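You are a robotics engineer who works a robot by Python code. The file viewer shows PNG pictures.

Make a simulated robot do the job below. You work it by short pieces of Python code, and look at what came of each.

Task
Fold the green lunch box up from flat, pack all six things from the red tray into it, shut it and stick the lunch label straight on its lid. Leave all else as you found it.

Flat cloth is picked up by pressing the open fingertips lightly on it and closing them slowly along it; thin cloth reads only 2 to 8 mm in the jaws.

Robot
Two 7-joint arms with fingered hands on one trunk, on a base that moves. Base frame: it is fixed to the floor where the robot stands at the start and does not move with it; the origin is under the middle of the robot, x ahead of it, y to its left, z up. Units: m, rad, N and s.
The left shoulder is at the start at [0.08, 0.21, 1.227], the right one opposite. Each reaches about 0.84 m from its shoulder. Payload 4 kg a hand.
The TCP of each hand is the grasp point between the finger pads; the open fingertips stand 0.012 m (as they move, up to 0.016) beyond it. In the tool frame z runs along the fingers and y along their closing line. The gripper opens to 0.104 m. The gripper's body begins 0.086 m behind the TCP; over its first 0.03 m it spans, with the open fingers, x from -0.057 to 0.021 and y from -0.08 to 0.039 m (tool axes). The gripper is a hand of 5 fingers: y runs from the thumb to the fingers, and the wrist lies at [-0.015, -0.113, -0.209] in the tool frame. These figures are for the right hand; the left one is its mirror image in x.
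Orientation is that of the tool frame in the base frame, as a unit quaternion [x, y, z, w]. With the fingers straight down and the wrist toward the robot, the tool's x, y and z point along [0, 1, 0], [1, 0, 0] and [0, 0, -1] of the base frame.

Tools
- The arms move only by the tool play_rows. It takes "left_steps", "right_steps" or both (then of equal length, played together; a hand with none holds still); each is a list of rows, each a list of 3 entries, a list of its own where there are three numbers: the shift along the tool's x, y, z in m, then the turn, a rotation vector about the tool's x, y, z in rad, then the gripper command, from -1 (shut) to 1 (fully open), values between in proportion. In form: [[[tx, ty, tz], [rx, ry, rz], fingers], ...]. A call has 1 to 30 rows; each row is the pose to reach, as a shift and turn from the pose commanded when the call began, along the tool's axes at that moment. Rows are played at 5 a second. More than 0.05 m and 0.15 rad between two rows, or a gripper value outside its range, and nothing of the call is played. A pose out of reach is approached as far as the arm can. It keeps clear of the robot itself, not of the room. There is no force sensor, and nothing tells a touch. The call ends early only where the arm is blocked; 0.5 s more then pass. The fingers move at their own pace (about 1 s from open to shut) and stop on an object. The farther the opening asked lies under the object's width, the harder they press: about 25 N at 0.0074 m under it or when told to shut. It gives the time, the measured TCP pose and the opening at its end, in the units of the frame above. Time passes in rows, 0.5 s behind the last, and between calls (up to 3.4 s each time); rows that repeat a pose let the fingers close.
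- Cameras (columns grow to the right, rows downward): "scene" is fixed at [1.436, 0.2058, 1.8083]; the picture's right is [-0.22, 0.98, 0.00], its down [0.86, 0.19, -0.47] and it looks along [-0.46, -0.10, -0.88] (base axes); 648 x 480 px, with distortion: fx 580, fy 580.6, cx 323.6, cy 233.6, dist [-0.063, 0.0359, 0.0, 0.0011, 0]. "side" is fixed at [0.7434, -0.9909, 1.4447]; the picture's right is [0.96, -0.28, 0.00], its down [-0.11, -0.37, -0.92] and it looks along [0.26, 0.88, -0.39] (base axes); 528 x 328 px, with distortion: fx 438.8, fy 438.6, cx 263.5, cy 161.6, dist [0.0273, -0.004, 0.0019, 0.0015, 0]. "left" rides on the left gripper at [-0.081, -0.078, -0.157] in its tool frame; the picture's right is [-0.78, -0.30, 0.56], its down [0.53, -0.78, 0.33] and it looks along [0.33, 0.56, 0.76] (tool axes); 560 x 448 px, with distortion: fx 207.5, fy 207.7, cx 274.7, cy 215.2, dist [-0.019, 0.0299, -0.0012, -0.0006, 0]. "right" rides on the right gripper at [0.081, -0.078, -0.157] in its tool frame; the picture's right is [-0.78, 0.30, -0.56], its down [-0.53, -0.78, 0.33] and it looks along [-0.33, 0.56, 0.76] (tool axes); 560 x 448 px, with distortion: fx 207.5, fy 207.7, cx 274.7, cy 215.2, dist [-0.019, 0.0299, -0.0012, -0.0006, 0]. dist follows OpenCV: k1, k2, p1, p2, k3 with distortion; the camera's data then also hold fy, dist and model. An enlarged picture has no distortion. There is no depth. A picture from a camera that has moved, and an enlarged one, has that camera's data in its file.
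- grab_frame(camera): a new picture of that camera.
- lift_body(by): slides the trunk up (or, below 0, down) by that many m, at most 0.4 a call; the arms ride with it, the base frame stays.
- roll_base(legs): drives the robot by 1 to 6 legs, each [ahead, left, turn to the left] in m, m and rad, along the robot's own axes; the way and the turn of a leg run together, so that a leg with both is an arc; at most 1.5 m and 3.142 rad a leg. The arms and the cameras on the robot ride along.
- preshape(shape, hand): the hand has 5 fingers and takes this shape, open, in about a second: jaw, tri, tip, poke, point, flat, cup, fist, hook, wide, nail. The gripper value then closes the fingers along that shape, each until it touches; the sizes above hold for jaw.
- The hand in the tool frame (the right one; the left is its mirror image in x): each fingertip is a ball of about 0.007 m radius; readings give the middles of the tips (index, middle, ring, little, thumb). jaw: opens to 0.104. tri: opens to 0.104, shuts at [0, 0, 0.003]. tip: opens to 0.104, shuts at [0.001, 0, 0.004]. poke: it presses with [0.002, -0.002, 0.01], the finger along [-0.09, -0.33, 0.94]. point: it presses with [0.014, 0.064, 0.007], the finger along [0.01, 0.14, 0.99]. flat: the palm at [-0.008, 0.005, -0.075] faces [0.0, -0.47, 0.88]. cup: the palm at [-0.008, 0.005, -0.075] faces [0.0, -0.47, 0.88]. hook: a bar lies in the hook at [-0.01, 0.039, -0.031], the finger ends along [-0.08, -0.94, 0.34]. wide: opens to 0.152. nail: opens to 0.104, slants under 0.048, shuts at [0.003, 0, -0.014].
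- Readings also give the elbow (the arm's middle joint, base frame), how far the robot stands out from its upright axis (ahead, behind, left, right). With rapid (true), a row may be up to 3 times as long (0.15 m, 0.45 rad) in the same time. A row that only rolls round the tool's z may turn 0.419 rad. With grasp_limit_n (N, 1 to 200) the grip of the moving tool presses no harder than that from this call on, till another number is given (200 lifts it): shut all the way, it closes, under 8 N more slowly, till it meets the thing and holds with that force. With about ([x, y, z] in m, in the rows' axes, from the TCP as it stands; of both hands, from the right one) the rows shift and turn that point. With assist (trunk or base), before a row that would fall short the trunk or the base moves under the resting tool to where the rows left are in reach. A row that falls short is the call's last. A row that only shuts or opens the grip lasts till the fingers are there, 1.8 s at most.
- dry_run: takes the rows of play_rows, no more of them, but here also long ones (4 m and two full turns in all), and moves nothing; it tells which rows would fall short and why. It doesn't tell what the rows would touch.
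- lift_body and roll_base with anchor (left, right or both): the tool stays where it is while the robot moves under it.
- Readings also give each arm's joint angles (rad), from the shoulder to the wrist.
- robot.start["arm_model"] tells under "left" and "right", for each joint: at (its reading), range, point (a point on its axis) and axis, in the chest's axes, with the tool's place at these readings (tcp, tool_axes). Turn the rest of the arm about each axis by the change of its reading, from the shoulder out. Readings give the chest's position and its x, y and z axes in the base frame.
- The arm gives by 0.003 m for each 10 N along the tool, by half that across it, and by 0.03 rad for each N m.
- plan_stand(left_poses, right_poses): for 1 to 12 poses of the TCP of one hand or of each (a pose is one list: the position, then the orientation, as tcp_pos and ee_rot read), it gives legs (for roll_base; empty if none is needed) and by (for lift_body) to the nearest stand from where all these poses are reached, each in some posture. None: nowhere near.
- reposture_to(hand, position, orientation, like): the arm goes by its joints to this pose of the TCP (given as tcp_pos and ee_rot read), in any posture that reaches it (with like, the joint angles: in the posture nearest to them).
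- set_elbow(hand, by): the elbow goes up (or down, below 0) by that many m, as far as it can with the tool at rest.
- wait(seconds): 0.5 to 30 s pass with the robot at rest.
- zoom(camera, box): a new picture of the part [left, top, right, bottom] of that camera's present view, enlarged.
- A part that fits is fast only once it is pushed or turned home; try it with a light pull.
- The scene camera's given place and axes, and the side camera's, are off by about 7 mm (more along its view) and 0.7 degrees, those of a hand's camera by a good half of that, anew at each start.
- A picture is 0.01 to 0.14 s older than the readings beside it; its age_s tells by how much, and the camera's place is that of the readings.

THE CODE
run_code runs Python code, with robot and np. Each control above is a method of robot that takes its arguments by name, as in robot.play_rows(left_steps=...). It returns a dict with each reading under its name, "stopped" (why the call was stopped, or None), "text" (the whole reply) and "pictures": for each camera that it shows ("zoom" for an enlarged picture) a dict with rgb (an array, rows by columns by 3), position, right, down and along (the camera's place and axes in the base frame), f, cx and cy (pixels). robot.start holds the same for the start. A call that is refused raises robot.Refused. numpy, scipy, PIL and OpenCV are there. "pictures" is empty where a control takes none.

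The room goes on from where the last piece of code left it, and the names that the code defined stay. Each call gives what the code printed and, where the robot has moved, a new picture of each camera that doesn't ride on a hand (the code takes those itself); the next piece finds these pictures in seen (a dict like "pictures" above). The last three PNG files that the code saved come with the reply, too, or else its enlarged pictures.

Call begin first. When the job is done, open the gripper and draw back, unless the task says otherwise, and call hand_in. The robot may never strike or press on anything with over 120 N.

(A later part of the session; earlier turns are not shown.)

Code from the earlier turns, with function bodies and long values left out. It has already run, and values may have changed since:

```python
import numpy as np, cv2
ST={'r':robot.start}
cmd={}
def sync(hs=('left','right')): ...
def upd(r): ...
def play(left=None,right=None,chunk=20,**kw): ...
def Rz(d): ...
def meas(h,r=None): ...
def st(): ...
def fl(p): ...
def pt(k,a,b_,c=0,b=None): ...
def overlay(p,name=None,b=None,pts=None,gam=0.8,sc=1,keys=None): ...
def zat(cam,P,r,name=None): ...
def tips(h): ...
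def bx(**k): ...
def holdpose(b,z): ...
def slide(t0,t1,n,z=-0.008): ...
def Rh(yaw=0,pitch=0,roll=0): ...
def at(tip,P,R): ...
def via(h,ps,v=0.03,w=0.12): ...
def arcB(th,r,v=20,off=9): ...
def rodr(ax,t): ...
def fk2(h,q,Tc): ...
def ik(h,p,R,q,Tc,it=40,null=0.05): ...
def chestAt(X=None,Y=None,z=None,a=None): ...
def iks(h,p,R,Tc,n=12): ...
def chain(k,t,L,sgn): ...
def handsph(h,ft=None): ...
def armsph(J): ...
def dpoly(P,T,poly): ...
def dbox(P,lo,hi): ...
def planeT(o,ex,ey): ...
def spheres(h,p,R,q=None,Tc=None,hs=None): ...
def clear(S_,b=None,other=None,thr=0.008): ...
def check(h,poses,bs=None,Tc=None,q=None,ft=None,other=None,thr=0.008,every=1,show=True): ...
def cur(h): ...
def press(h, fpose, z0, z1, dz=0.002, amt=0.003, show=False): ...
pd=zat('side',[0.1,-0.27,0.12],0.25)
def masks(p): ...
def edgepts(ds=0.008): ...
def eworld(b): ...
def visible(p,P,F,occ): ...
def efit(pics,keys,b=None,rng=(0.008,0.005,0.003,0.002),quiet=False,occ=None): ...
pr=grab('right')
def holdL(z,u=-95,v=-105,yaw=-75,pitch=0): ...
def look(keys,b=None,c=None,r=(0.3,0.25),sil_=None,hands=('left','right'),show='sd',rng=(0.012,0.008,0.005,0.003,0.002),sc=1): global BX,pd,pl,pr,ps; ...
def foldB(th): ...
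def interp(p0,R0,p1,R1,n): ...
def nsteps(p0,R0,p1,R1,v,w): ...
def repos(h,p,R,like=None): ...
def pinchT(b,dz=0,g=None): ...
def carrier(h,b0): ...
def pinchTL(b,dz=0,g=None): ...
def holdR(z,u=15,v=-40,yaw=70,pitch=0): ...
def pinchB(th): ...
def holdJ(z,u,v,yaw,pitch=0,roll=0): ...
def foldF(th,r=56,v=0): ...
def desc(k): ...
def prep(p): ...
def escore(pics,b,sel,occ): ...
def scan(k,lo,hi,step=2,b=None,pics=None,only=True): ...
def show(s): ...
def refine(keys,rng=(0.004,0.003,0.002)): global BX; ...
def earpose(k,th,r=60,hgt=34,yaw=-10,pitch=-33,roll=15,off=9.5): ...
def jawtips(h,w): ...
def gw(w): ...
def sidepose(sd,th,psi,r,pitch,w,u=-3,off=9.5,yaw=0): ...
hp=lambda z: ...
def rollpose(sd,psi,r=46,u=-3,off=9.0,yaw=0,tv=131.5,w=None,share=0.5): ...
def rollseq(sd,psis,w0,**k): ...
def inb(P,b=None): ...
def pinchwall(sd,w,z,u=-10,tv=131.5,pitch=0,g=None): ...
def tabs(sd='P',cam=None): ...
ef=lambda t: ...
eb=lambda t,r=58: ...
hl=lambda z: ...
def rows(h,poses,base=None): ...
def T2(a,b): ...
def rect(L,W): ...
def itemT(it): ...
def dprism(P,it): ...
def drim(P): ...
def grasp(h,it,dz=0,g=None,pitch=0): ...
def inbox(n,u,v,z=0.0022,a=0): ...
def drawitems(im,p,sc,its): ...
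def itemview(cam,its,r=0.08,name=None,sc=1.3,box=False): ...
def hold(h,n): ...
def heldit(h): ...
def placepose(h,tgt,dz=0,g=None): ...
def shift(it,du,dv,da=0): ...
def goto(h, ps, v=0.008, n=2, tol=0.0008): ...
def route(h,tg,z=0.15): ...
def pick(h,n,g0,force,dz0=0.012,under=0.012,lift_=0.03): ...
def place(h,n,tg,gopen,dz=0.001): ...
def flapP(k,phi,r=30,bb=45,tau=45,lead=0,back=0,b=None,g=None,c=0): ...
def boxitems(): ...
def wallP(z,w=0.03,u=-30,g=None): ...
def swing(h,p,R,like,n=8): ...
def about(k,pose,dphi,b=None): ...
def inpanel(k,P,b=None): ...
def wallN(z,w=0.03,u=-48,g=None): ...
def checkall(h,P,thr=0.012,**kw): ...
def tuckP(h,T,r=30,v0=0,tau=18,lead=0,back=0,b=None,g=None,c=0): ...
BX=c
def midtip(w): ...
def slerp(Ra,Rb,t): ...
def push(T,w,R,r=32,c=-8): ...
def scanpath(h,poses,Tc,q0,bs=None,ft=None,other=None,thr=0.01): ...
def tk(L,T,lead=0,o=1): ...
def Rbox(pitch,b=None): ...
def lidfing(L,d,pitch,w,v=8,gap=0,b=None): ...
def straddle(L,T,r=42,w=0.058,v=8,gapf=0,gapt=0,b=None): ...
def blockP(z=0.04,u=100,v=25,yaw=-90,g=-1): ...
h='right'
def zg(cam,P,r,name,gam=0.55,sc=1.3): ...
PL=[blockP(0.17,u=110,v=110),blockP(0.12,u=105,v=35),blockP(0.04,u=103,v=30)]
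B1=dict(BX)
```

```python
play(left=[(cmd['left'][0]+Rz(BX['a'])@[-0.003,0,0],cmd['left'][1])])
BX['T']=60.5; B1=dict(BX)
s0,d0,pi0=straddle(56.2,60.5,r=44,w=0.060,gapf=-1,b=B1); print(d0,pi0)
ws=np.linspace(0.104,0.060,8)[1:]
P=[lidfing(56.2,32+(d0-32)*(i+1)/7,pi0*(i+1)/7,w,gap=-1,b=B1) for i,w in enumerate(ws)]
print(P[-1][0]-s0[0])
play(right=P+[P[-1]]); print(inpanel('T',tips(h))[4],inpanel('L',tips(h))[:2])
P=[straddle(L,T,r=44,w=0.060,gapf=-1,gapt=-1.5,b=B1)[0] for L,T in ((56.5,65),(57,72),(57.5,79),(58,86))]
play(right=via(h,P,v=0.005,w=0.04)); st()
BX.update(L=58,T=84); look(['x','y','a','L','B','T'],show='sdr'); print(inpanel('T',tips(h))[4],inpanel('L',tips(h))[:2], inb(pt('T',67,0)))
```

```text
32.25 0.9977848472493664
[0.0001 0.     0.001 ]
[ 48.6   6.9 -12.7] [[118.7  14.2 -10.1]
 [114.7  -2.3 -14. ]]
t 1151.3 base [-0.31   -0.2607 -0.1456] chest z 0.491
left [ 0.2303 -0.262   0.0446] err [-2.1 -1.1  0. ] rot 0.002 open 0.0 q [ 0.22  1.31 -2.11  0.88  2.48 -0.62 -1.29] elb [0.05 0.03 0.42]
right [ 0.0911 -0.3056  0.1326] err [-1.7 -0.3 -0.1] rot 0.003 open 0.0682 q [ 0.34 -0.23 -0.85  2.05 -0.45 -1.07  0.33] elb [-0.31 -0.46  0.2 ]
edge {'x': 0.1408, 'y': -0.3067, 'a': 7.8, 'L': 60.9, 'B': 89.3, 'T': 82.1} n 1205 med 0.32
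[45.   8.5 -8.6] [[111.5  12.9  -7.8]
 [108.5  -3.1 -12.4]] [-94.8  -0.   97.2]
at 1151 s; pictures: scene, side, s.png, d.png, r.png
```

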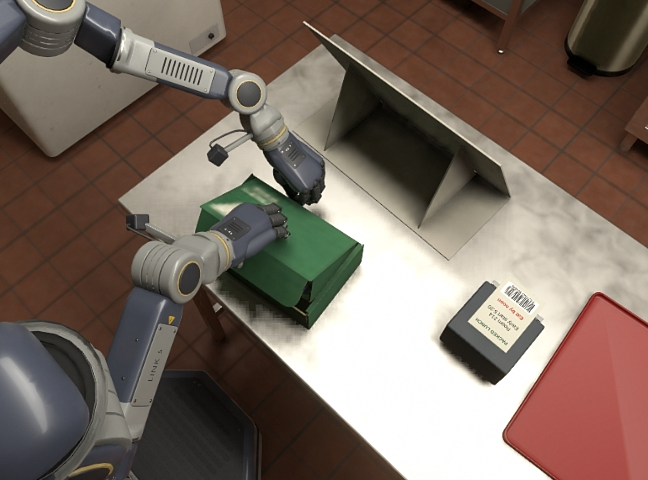

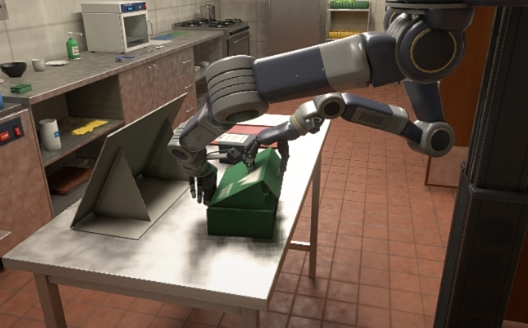

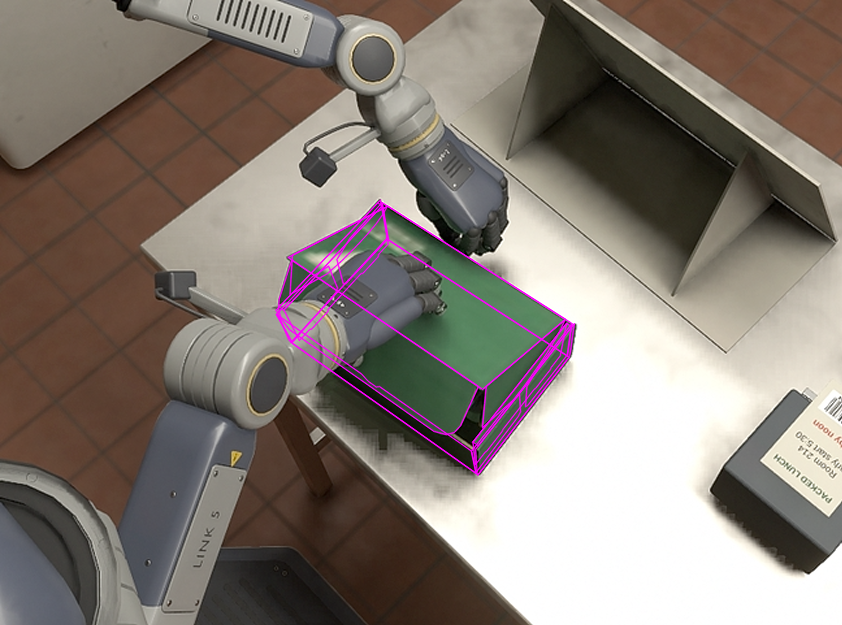

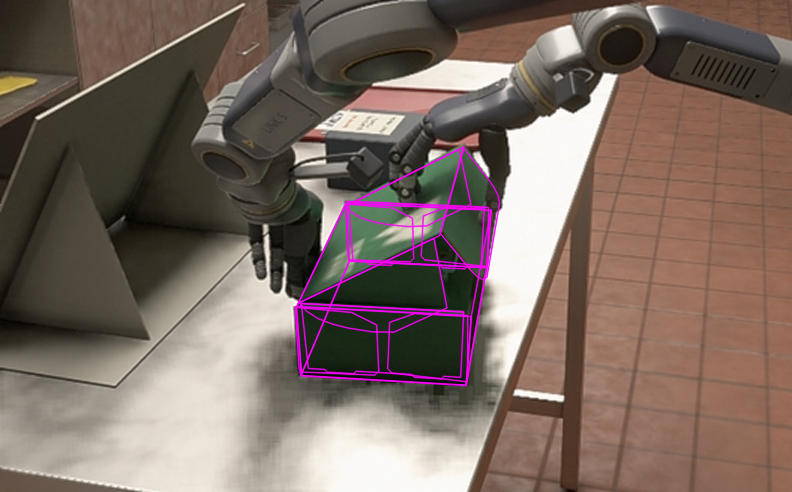

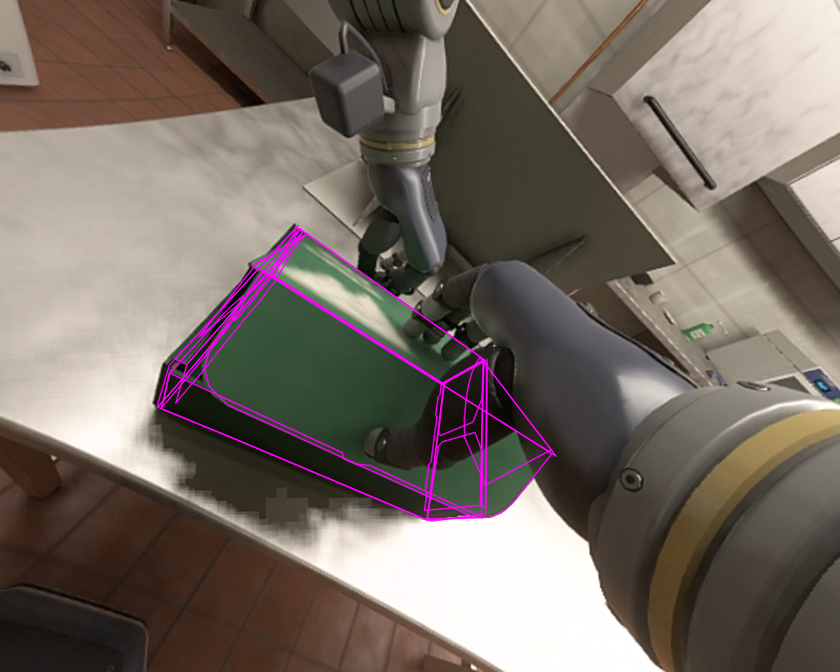

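```python
def thumbto(L,T,r=None,c=None,dp=0,b=None):
    # shift the commanded pose so that the thumb tip goes from where it is to its place on the tuck at (L,T)
    b=b or BX; t=tips(h)[4]; cur_=inpanel('T',t,b); r=cur_[0] if r is None else r; c=cur_[2] if c is None else c
    tg=pt('T',r,cur_[1],c,b={**b,'L':L,'T':T}); Rr=Rbox(dp,b)@Rbox(0,b).T
    p,R=cmd[h]; p2=tg+Rr@(p-t); f=(tips(h)-t)@Rr.T+tg
    return (p2,Rr@R), inpanel('L',f,{**b,'L':L})[:3]
P=[]
for L,T,dp in ((60.9,88,1.0),(61,94,1.5),(61.2,100,1.5)):
    s,f=thumbto(L,T,dp=dp); P.append(s); print(np.round((s[0]-cmd[h][0])*1000,1),f[:,2],inb(pt('T',67,0,b=bx(L=L,T=T))))
play(right=via(h,P,v=0.004,w=0.04)); st()
BX.update(L=61,T=98); look(['x','y','a','L','B','T'],show='dr'); print(inpanel('T',tips(h))[4],inpanel('L',tips(h))[:2], inb(pt('T',67,0)), inb(pt('F',73,0)))
zg('scene',pt('base',-70,-100,90),0.06,'a.png');
```

```text
[ 3.1  0.5 -2.7] [ -7.5 -12.2  -9.9] [-89.1  -0.   93.2]
[ 6.6  0.9 -5.7] [ -7.1 -11.7  -9.4] [-83.    0.   89.5]
[10.4  1.5 -8.9] [ -6.5 -11.2  -8.9] [-76.6   0.   86.3]
t 1152.9 base [-0.31   -0.2607 -0.1456] chest z 0.491
left [ 0.2309 -0.2618  0.0447] err [-1.5 -0.9  0.1] rot 0.005 open 0.0 q [ 0.22  1.31 -2.11  0.88  2.48 -0.62 -1.29] elb [0.05 0.03 0.42]
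right [ 0.1014 -0.305   0.1244] err [-1.9 -1.2  0.6] rot 0.006 open 0.0612 q [ 0.34 -0.23 -0.84  2.01 -0.45 -1.    0.34] elb [-0.31 -0.46  0.2 ]
edge {'x': 0.1433, 'y': -0.3063, 'a': 7.9, 'L': 62.4, 'B': 89.5, 'T': 92.6} n 1266 med 0.33
[41.4  7.  -7.1] [[102.4  12.4  -6.9]
 [100.3  -3.8 -10.5]] [-85.    0.   85.8] [-83.3  -0.   73.9]
at 1153 s; pictures: scene, side, d.png, r.png, a.png
```

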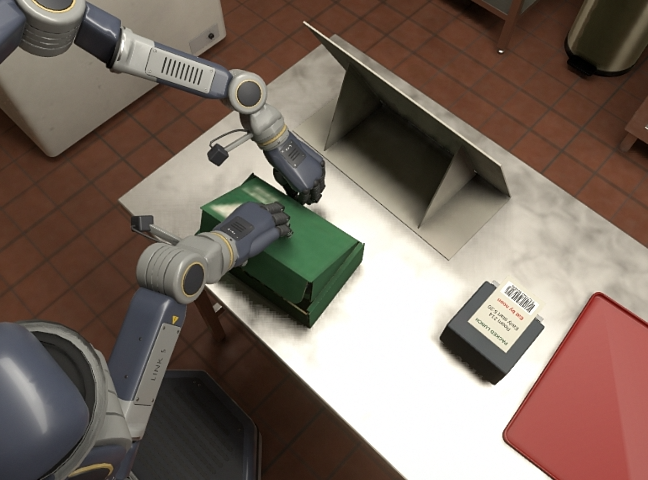

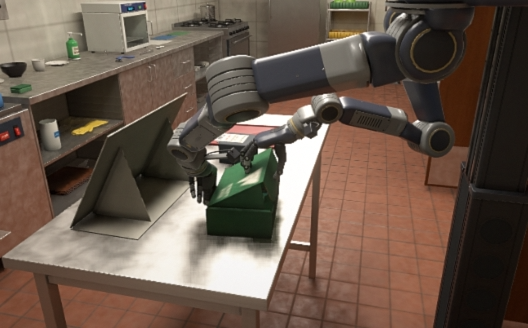

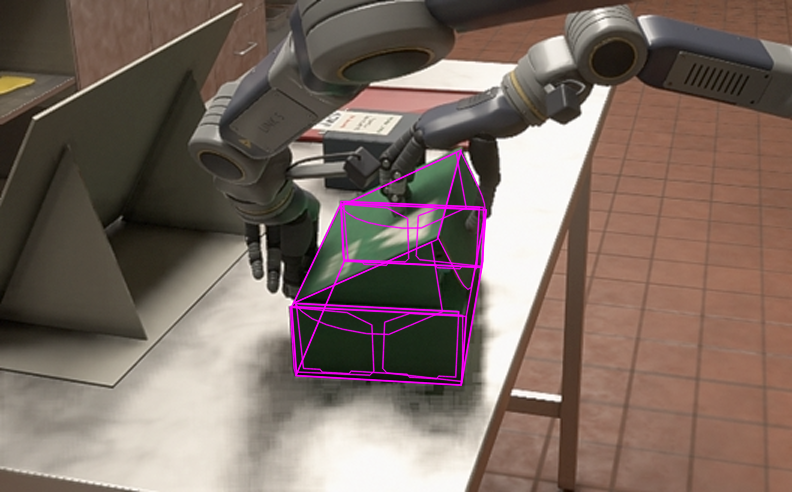

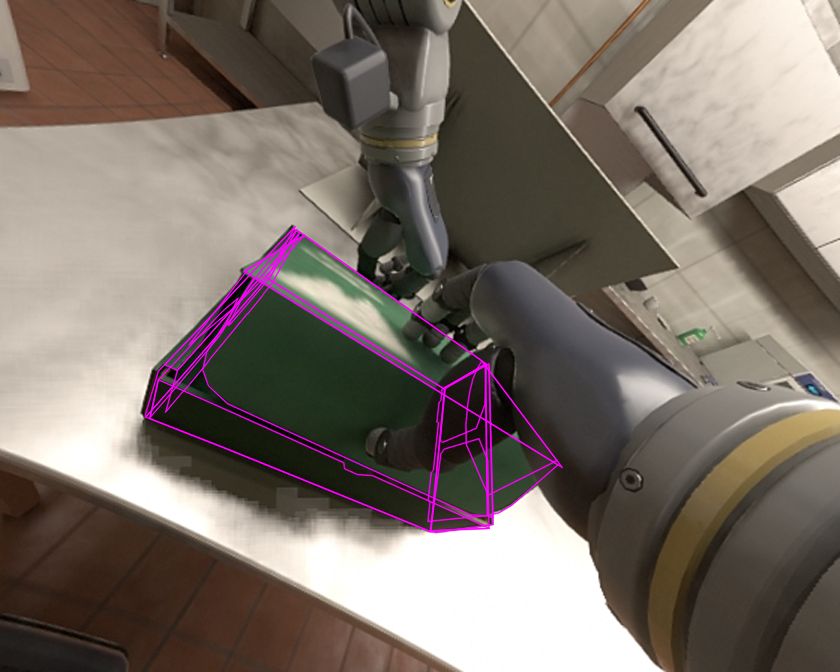

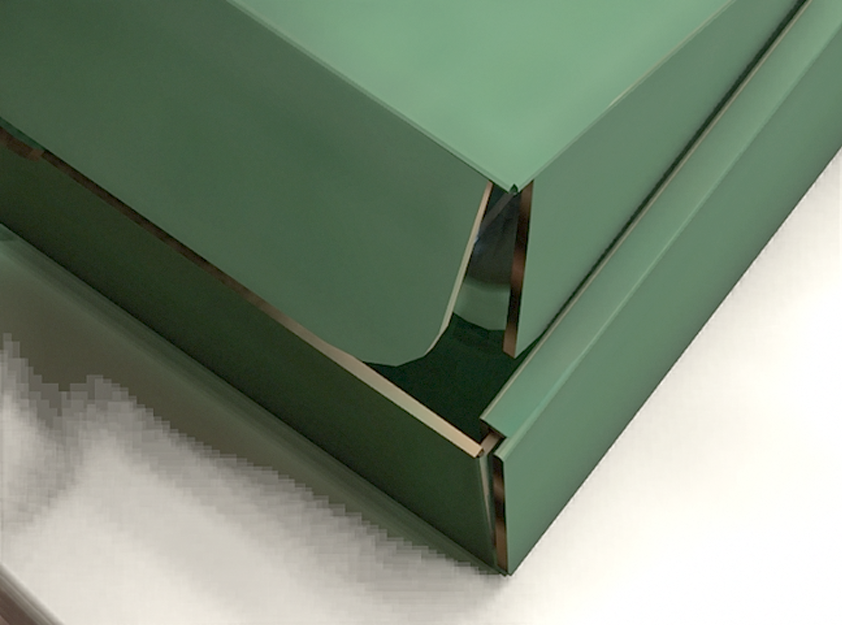

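```python
p,R=cmd[h]; ub=Rz(BX['a'])@[1,0,0]
play(right=via(h,[(p+ub*0.0055+[0,0,-0.002],R)],v=0.003)); st()
BX.update(L=62.5,T=99); look(['x','y','a','L','B','T','F'],show='dr'); print(inpanel('T',tips(h))[4],inpanel('L',tips(h))[:2], inb(pt('T',67,0)), inb(pt('F',73,0)))
zg('scene',pt('base',-70,-100,90),0.06,'a.png');
```

```text
t 1153.7 base [-0.31   -0.2607 -0.1456] chest z 0.491
left [ 0.2308 -0.2618  0.0448] err [-1.6 -0.9  0.2] rot 0.005 open 0.0 q [ 0.22  1.31 -2.11  0.88  2.48 -0.62 -1.29] elb [0.05 0.03 0.42]
right [ 0.1074 -0.3024  0.1223] err [-1.3  0.7  0.5] rot 0.005 open 0.0612 q [ 0.34 -0.2  -0.85  1.98 -0.44 -1.01  0.36] elb [-0.31 -0.46  0.2 ]
edge {'x': 0.1434, 'y': -0.3062, 'a': 7.9, 'L': 62.6, 'B': 89.5, 'T': 96.0, 'F': 87.1} n 1286 med 0.32
[39.9  8.8 -3.1] [[ 97.6  13.8  -8.1]
 [ 93.3  -1.9 -12.6]] [-81.4   0.   83.6] [-82.7   0.   73.9]
at 1154 s; pictures: scene, side, d.png, r.png, a.png
```

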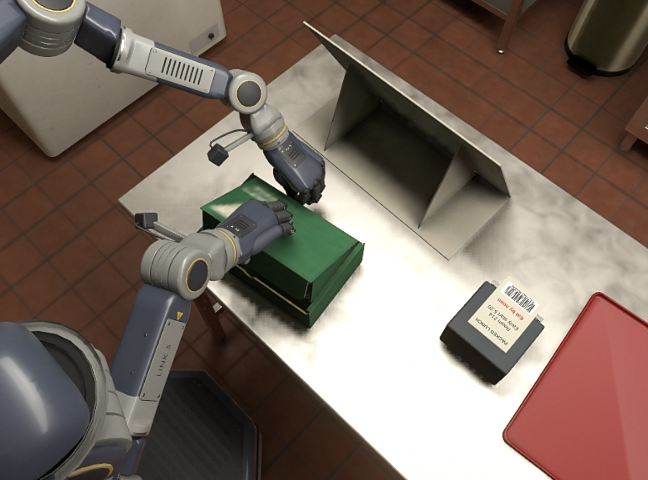

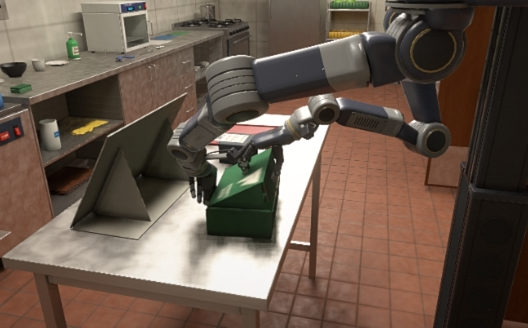

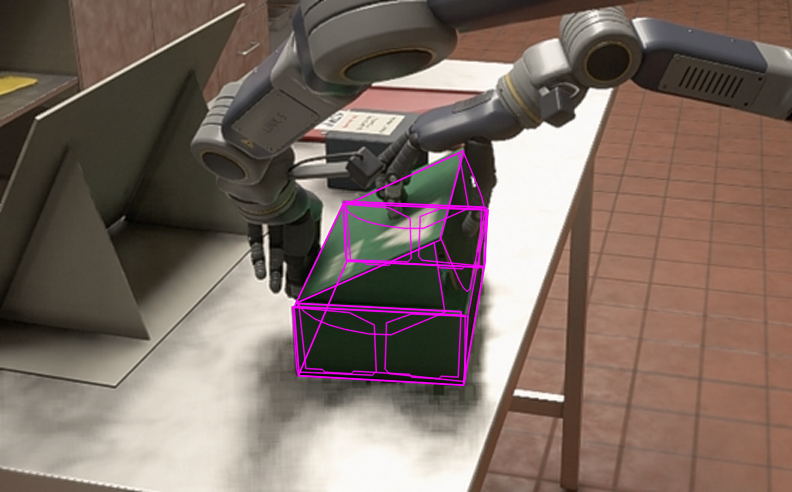

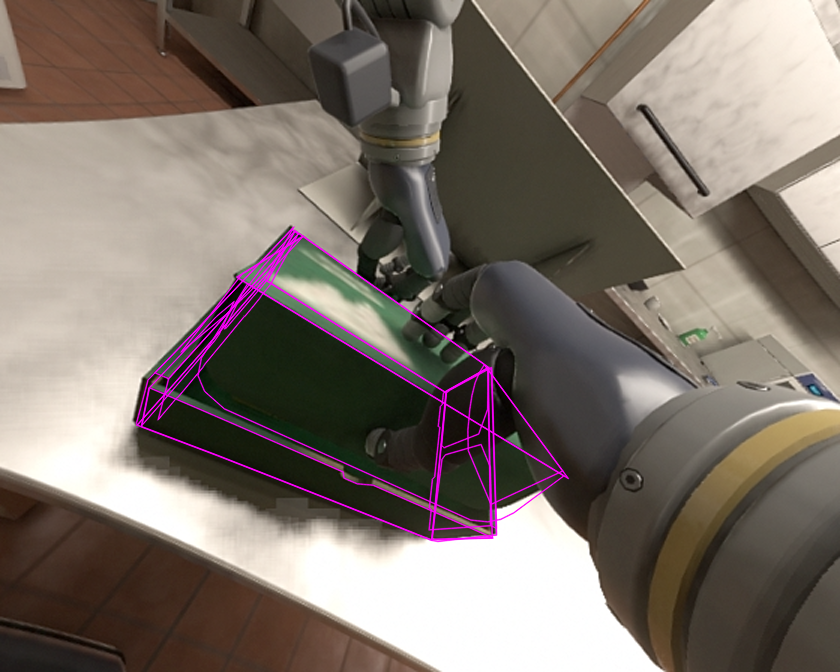

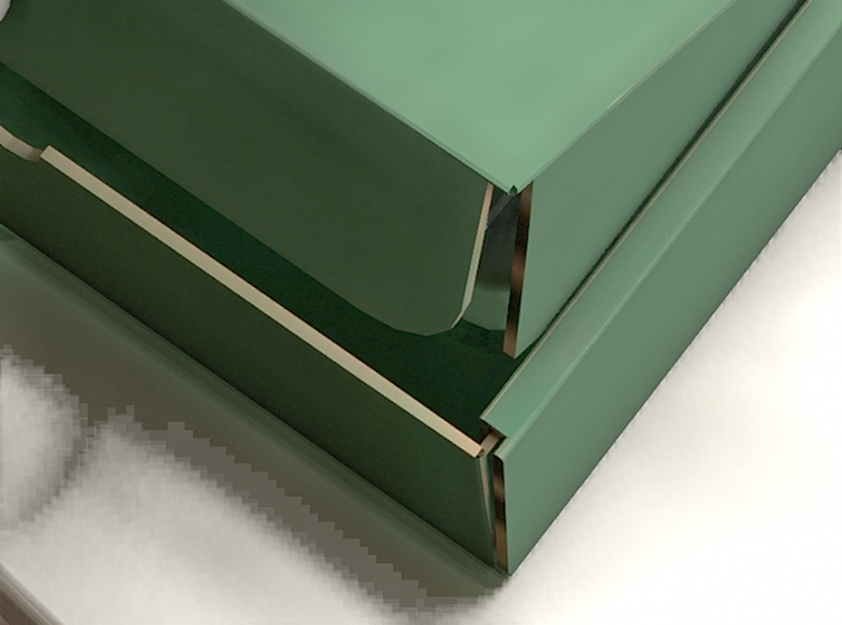

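```python
BX['T']=102; p=zat('scene',pt('base',-70,-100,90),0.06); BX=efit([p,pr,pd],['T'],BX,rng=(0.003,0.002)); overlay(p,'a.png',sc=1.3,gam=0.55); print(inb(pt('T',67,0)),inpanel('T',tips(h))[4])
if inb(pt('T',67,0))[0]>-79:
    p0=cmd[h]; B1=dict(BX)
    P=[about('L',p0,d,B1) for d in (2,4,6,7.5)]
    play(right=via(h,P,v=0.004,w=0.04)); st()
    BX['L']+=7.5; look(['x','y','a','L','B'],show='r'); print(inpanel('T',tips(h))[4],inpanel('L',tips(h))[:2], inb(pt('T',67,0)), inb(tips(h))[4])
    zg('scene',pt('base',-70,-100,90),0.06,'b.png');
```

```text
edge {'T': 103.3} n 896 med 0.33
[-73.3  -0.   80.9] [39.2  8.8 -8.1]
t 1155.6 base [-0.3099 -0.2607 -0.1456] chest z 0.491
left [ 0.2309 -0.2618  0.0447] err [-1.5 -0.9  0.1] rot 0.004 open 0.0 q [ 0.22  1.31 -2.11  0.88  2.48 -0.62 -1.29] elb [0.05 0.03 0.42]
right [ 0.1028 -0.3029  0.1058] err [-0.7  0.9 -0.8] rot 0.006 open 0.061 q [ 0.31 -0.38 -0.73  1.95 -0.56 -0.67  0.36] elb [-0.36 -0.44  0.22]
edge {'x': 0.1437, 'y': -0.3065, 'a': 7.9, 'L': 69.5, 'B': 89.6} n 1286 med 0.37
[41.5  9.1 -7.3] [[ 95.   15.5  -7.4]
 [ 92.3  -1.5 -11. ]] [-73.3   0.   62.2] [-77.2   9.1  88.4]
at 1156 s; pictures: scene, side, a.png, r.png, b.png
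```

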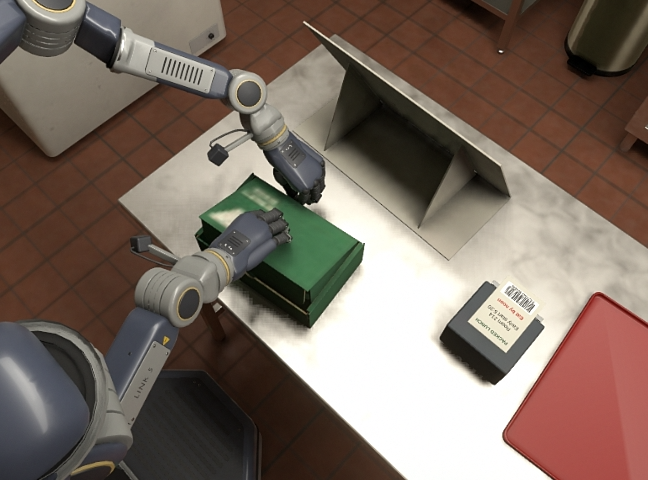

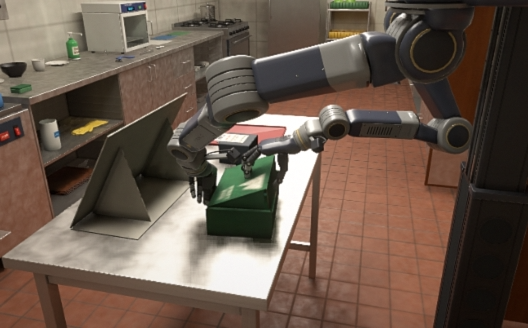

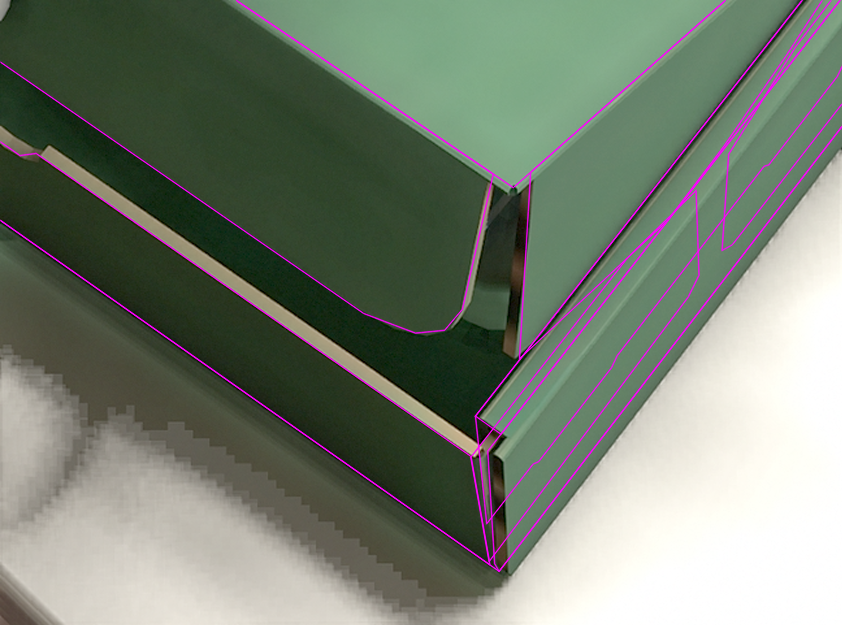

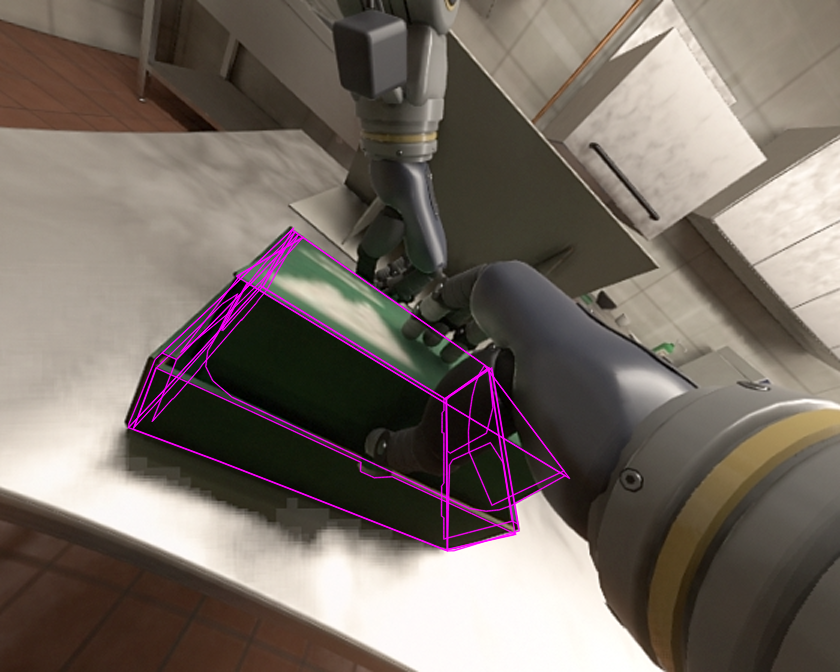

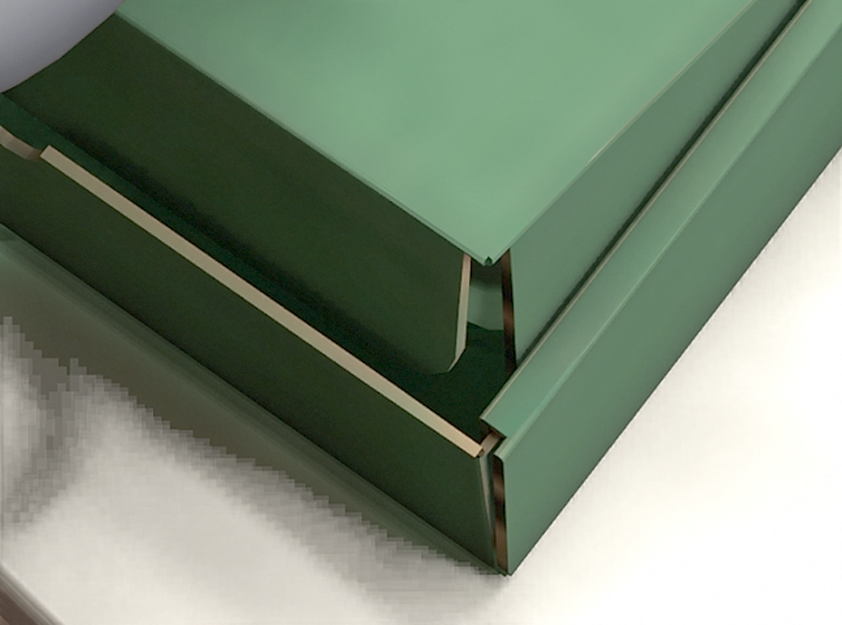

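```python
B1=dict(BX); p,R=cmd[h]; pit=np.degrees(np.arcsin(R[2,1])); print(pit, ST['r']['right_fingertips'])
ws=[0.066,0.072,0.078,0.084,0.090,0.096]
P=[lidfing(69.5+0.4*(i+1),60,pit,w,gap=1.5-0.3*i,v=9,b=B1) for i,w in enumerate(ws)]
print(P[0][0]-p)
play(right=P+[P[-1]]); print(inpanel('L',tips(h),bx(L=72))[:3], inb(tips(h))[4])
P=[lidfing(L,60,pi_,0.096,gap=-0.5,v=9,b=B1) for L,pi_ in ((75,pit-1),(78,pit-2),(82,pit-3))]
play(right=via(h,P,v=0.004,w=0.04)); st()
BX.update(L=82,T=93); look(['x','y','a','L','B','F'],show='sdr'); print(inpanel('L',tips(h))[:3])
```

```text
21.050472106737114 [[0.0063, 0.0343, 0.0038], [-0.0107, 0.0386, 0.0029], [-0.0277, 0.0322, 0.0], [-0.0415, 0.0345, -0.0121], [0.0001, -0.0409, 0.003]]
[-0.0044  0.0003 -0.0012]
[[ 92.9  16.2  -9.4]
 [ 91.7  -1.4 -10.6]
 [ 96.7 -17.2 -11.9]] [-110.6    9.6   72. ]
t 1159.2 base [-0.3099 -0.2607 -0.1456] chest z 0.49
left [ 0.231  -0.2617  0.0446] err [-1.4 -0.8  0. ] rot 0.004 open 0.0 q [ 0.22  1.31 -2.11  0.88  2.48 -0.62 -1.29] elb [0.05 0.03 0.42]
right [ 0.0781 -0.307   0.0822] err [ 0.9 -0.4  0.1] rot 0.005 open 0.095 q [ 0.28 -0.47 -0.68  1.94 -0.57 -0.63  0.35] elb [-0.38 -0.44  0.23]
edge {'x': 0.1437, 'y': -0.3067, 'a': 7.9, 'L': 81.5, 'B': 90.0, 'F': 86.8} n 1315 med 0.4
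[[ 93.8  14.8  -7.1]
 [ 93.   -2.6  -8.6]
 [ 94.7 -18.1 -12.4]]
at 1159 s; pictures: scene, side, s.png, d.png, r.png
```

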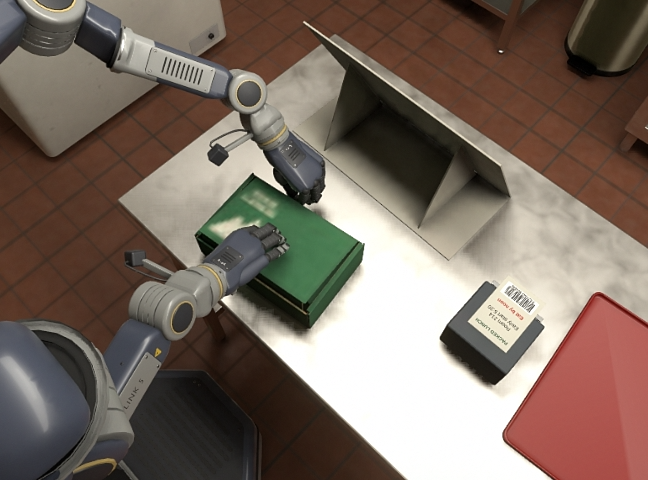

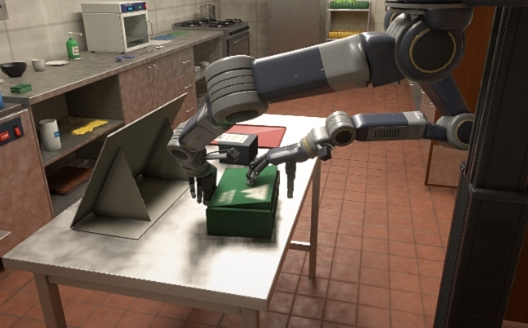

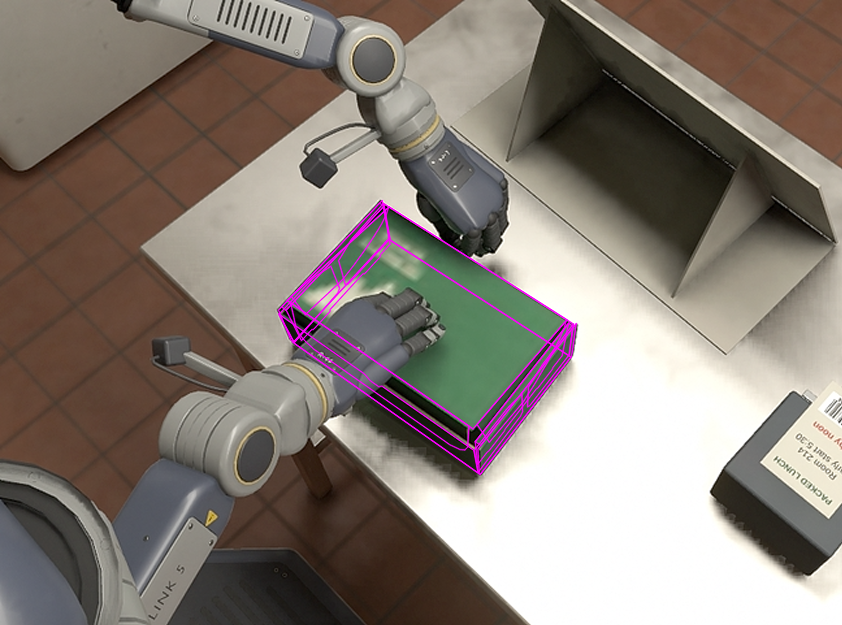

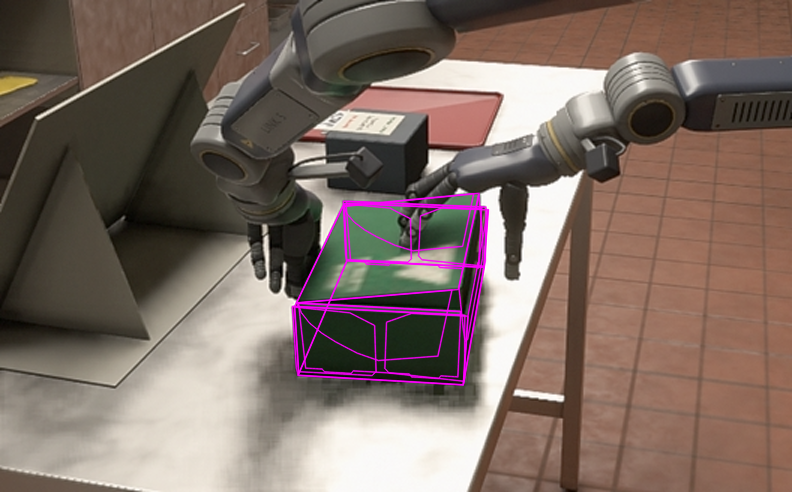

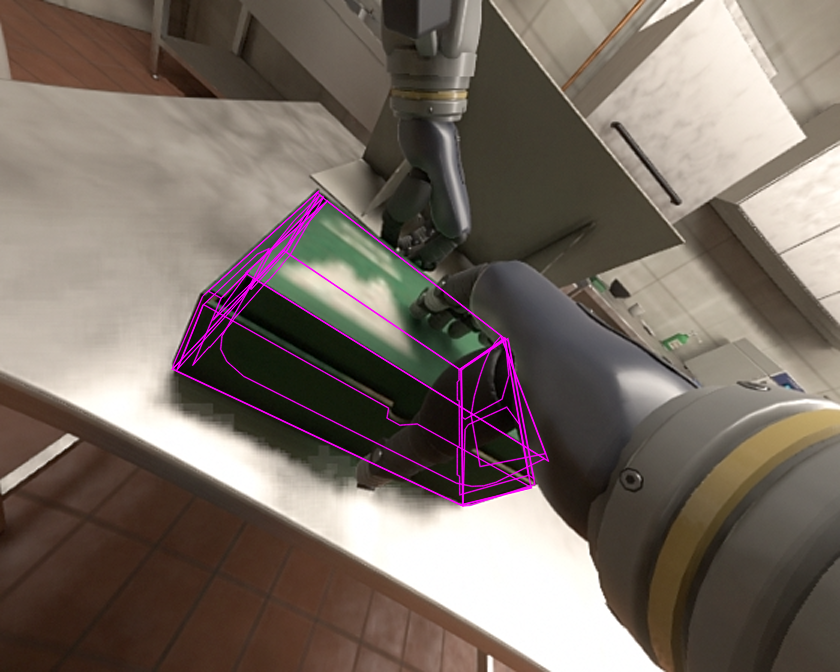

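```python
play(left=[(cmd['left'][0]+Rz(BX['a'])@[0.008,0,0],cmd['left'][1])])
B1=dict(BX)
for L in (85,87.5,89.5,91,92.5,94,95.5):
    play(right=[lidfing(L,60,pit-4,0.096,gap=-0.5,v=9,b=B1)]); e=(meas(h)[0]-cmd[h][0])[2]
    print(L,round(e*1000,1),np.round(tips(h)[:3,2]*1000,1))
    if e>0.004: break
BX.update(L=91,T=87); look(['x','y','a','L','B','F'],show='sdl'); print(inpanel('L',tips(h))[:3], inb(pt('L',154,0)))
```

```text
85 -0.8 [89.  89.3 93.3]
87.5 0.2 [86.  86.  90.4]
89.5 0.6 [83.1 84.1 87.5]
91 0.4 [80.5 80.5 84.9]
92.5 1.4 [79.3 80.8 83.6]
94 3.3 [78.9 80.5 83.3]
95.5 4.8 [78.6 78.8 83. ]
edge {'x': 0.1432, 'y': -0.3064, 'a': 8.1, 'L': 91.0, 'B': 90.2, 'F': 86.9} n 1374 med 0.27
[[ 94.   15.1  -6.9]
 [ 94.3  -2.2  -7. ]
 [ 96.3 -18.2 -11.3]] [-75.2  -0.   70.5]
at 1164 s; pictures: scene, side, s.png, d.png, l.png
```

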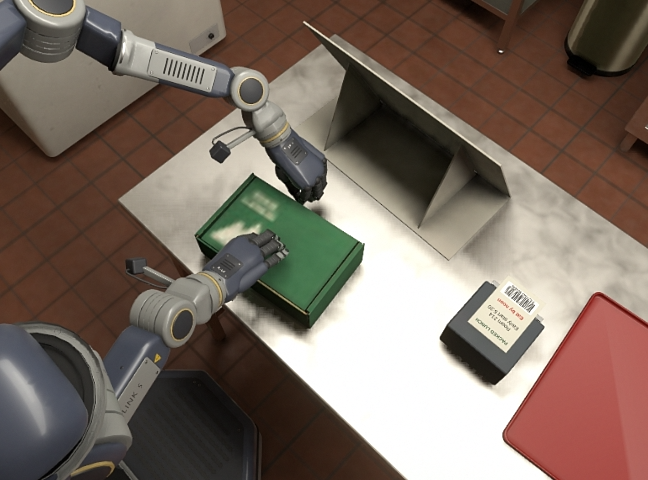

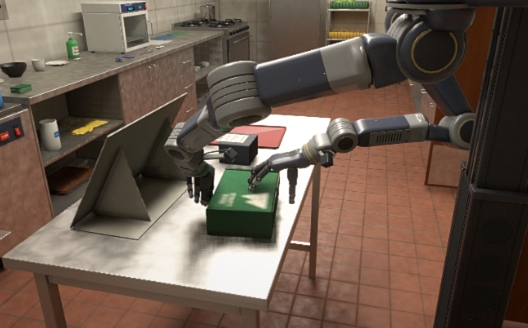

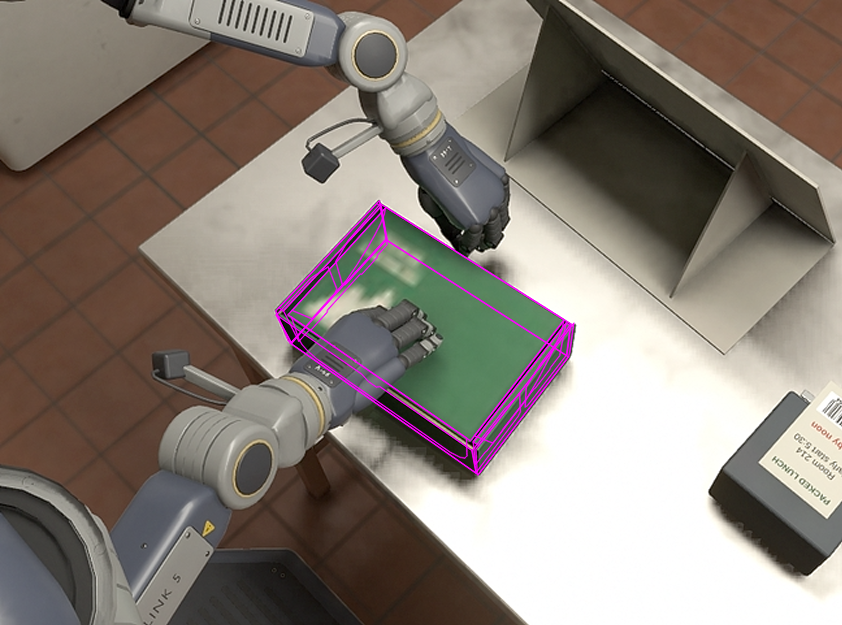

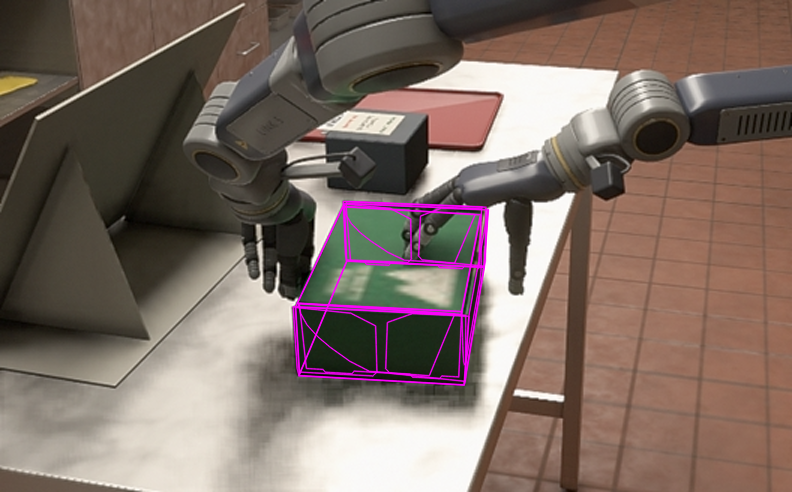

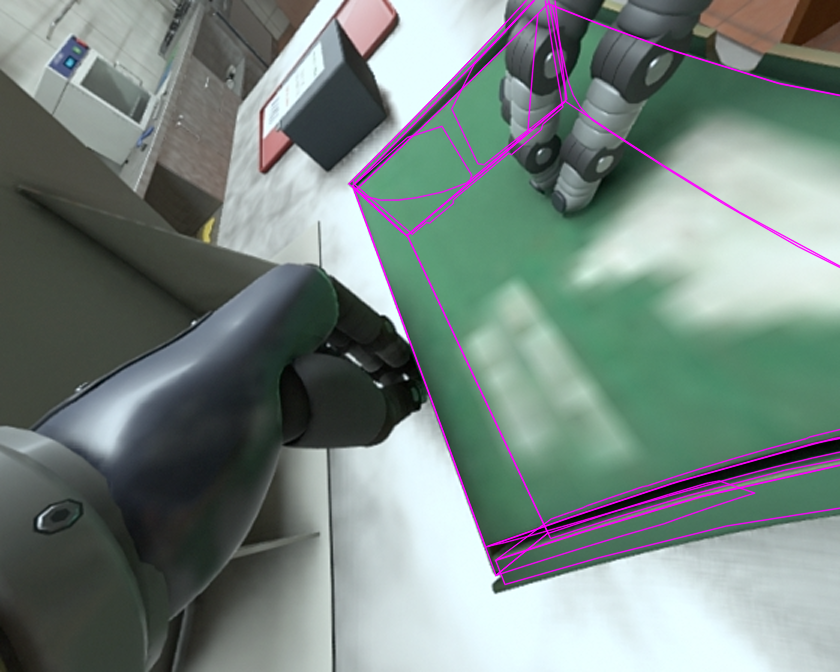

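```python
upd(robot.wait(seconds=4))
p,R=cmd[h]; play(right=via(h,[(p+[0,0,0.012],R),(p+[0.02,0,0.06],Rbox(10))],v=0.008))
look(['x','y','a','L','B','F'],show=''); print(inb(pt('L',154,0)))
zg('side',pt('base',-40,120,73),0.06,'a.png')
upd(robot.wait(seconds=20))
look(['x','y','a','L','B','F'],show='r'); print(inb(pt('L',154,0)))
zg('side',pt('base',-40,120,73),0.06,'b.png');
```

```text
edge {'x': 0.1434, 'y': -0.3065, 'a': 8.0, 'L': 90.3, 'B': 90.3, 'F': 86.9} n 1312 med 0.31
[-75.3   0.   72.2]
edge {'x': 0.1434, 'y': -0.3065, 'a': 8.0, 'L': 90.3, 'B': 90.3, 'F': 86.9} n 1311 med 0.3
[-75.3   0.   72. ]
at 1190 s; pictures: scene, side, a.png, r.png, b.png
```

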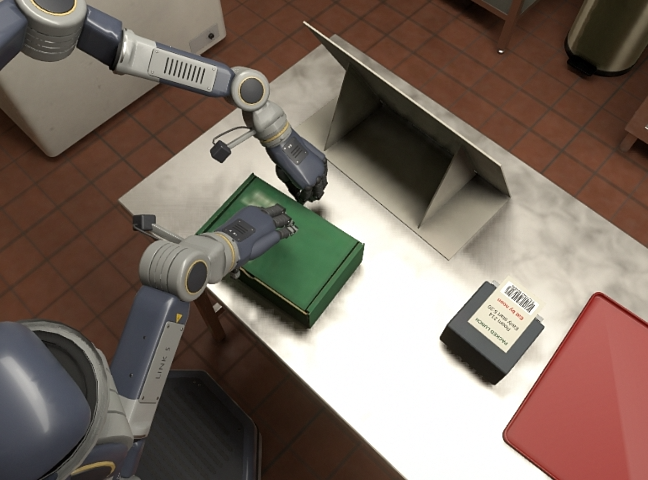

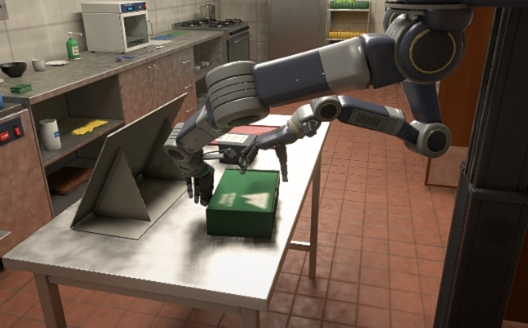

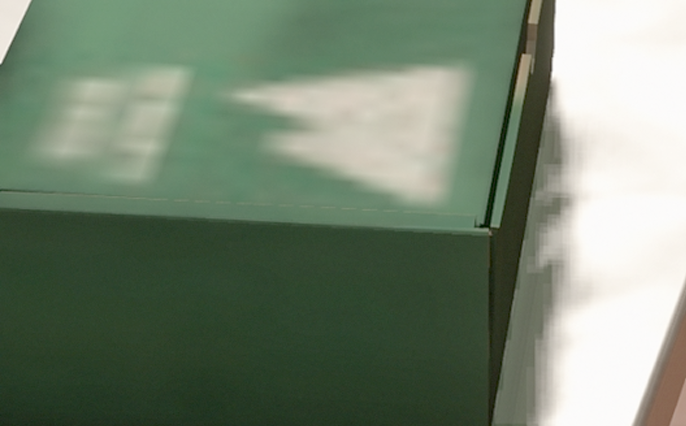

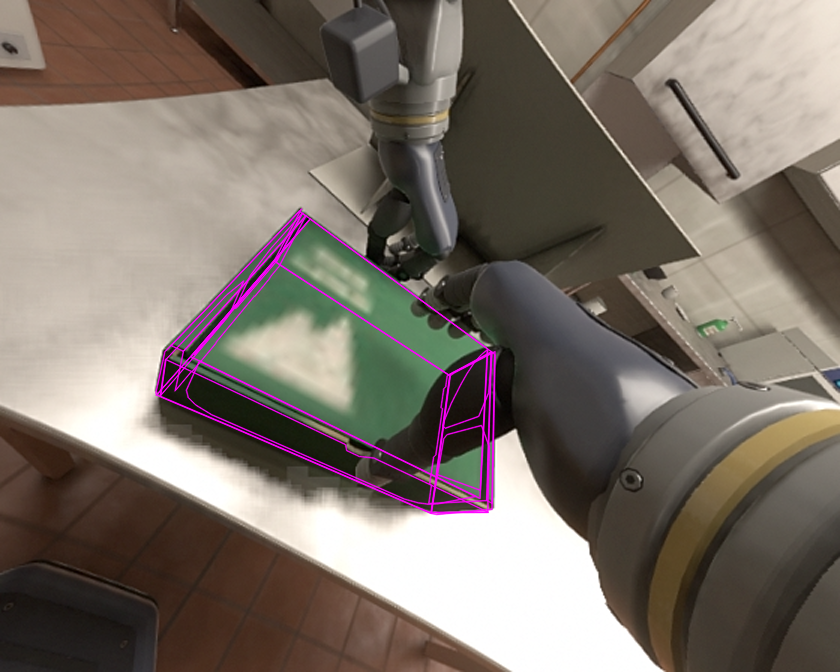

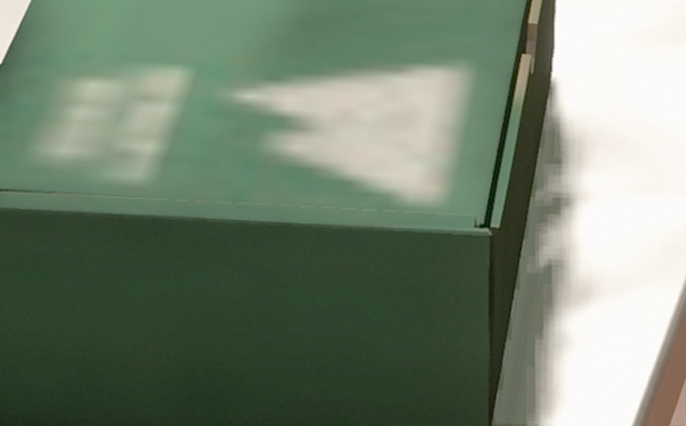

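```python
p,R=cmd['left']; PL=[(p+[0.008,0,0.02],R),(p+[0.008,0.03,0.12],R)]
PR=[(np.array([0.14,-0.42,0.19]),Rh(0))]
checkall('left',PL); checkall('right',PR)
play(left=via('left',PL,v=0.025),right=via('right',PR,v=0.025))
r=upd(robot.set_elbow(hand='left',by=-0.16)); sync()
PL=[(np.array([0.16,-0.08,0.2]),Rh(-30))]; PR=[(np.array([0.20,-0.60,0.19]),Rh(-10))]
checkall('left',PL); checkall('right',PR)
play(left=via('left',PL,v=0.025),right=via('right',PR,v=0.025)); st()
LP=np.array([0.33,-0.67,0.08])
zg('scene',LP,0.09,'a.png',gam=0.9); zg('side',LP,0.09,'b.png',gam=0.8); zg('right',LP,0.1,'c.png',gam=0.9);
```

```text
left rows 8 ikerr 0.000 margin 0.59 q [ 0.4  1.3 -1.6  1.1  1.8 -1.  -1. ] {'index-B': 12, 'index-L': 12}
right rows 8 ikerr 0.000 margin 0.38 q [ 0.5  0.3 -0.7  2.   0.  -1.6  0.3] {}
left rows 9 ikerr 0.000 margin 0.65 q [ 1.1  0.8 -1.3  1.9  0.8 -1.3  0. ] {}
right rows 10 ikerr 0.000 margin 0.39 q [ 0.7  0.5 -0.5  1.8  0.3 -1.5  0. ] {}
t 1195.6 base [-0.31   -0.2607 -0.1456] chest z 0.489
left [ 0.1602 -0.0777  0.2001] err [0.2 2.3 0.1] rot 0.003 open 0.0 q [ 1.06  0.71 -1.22  1.92  0.78 -1.41 -0.03] elb [-0.16  0.12  0.26]
right [ 0.2017 -0.6009  0.1909] err [ 1.7 -0.9  0.9] rot 0.007 open 0.095 q [ 0.71  0.47 -0.42  1.76  0.24 -1.54 -0.02] elb [-0.15 -0.55  0.21]
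at 1196 s; pictures: scene, side, a.png, b.png, c.png
```

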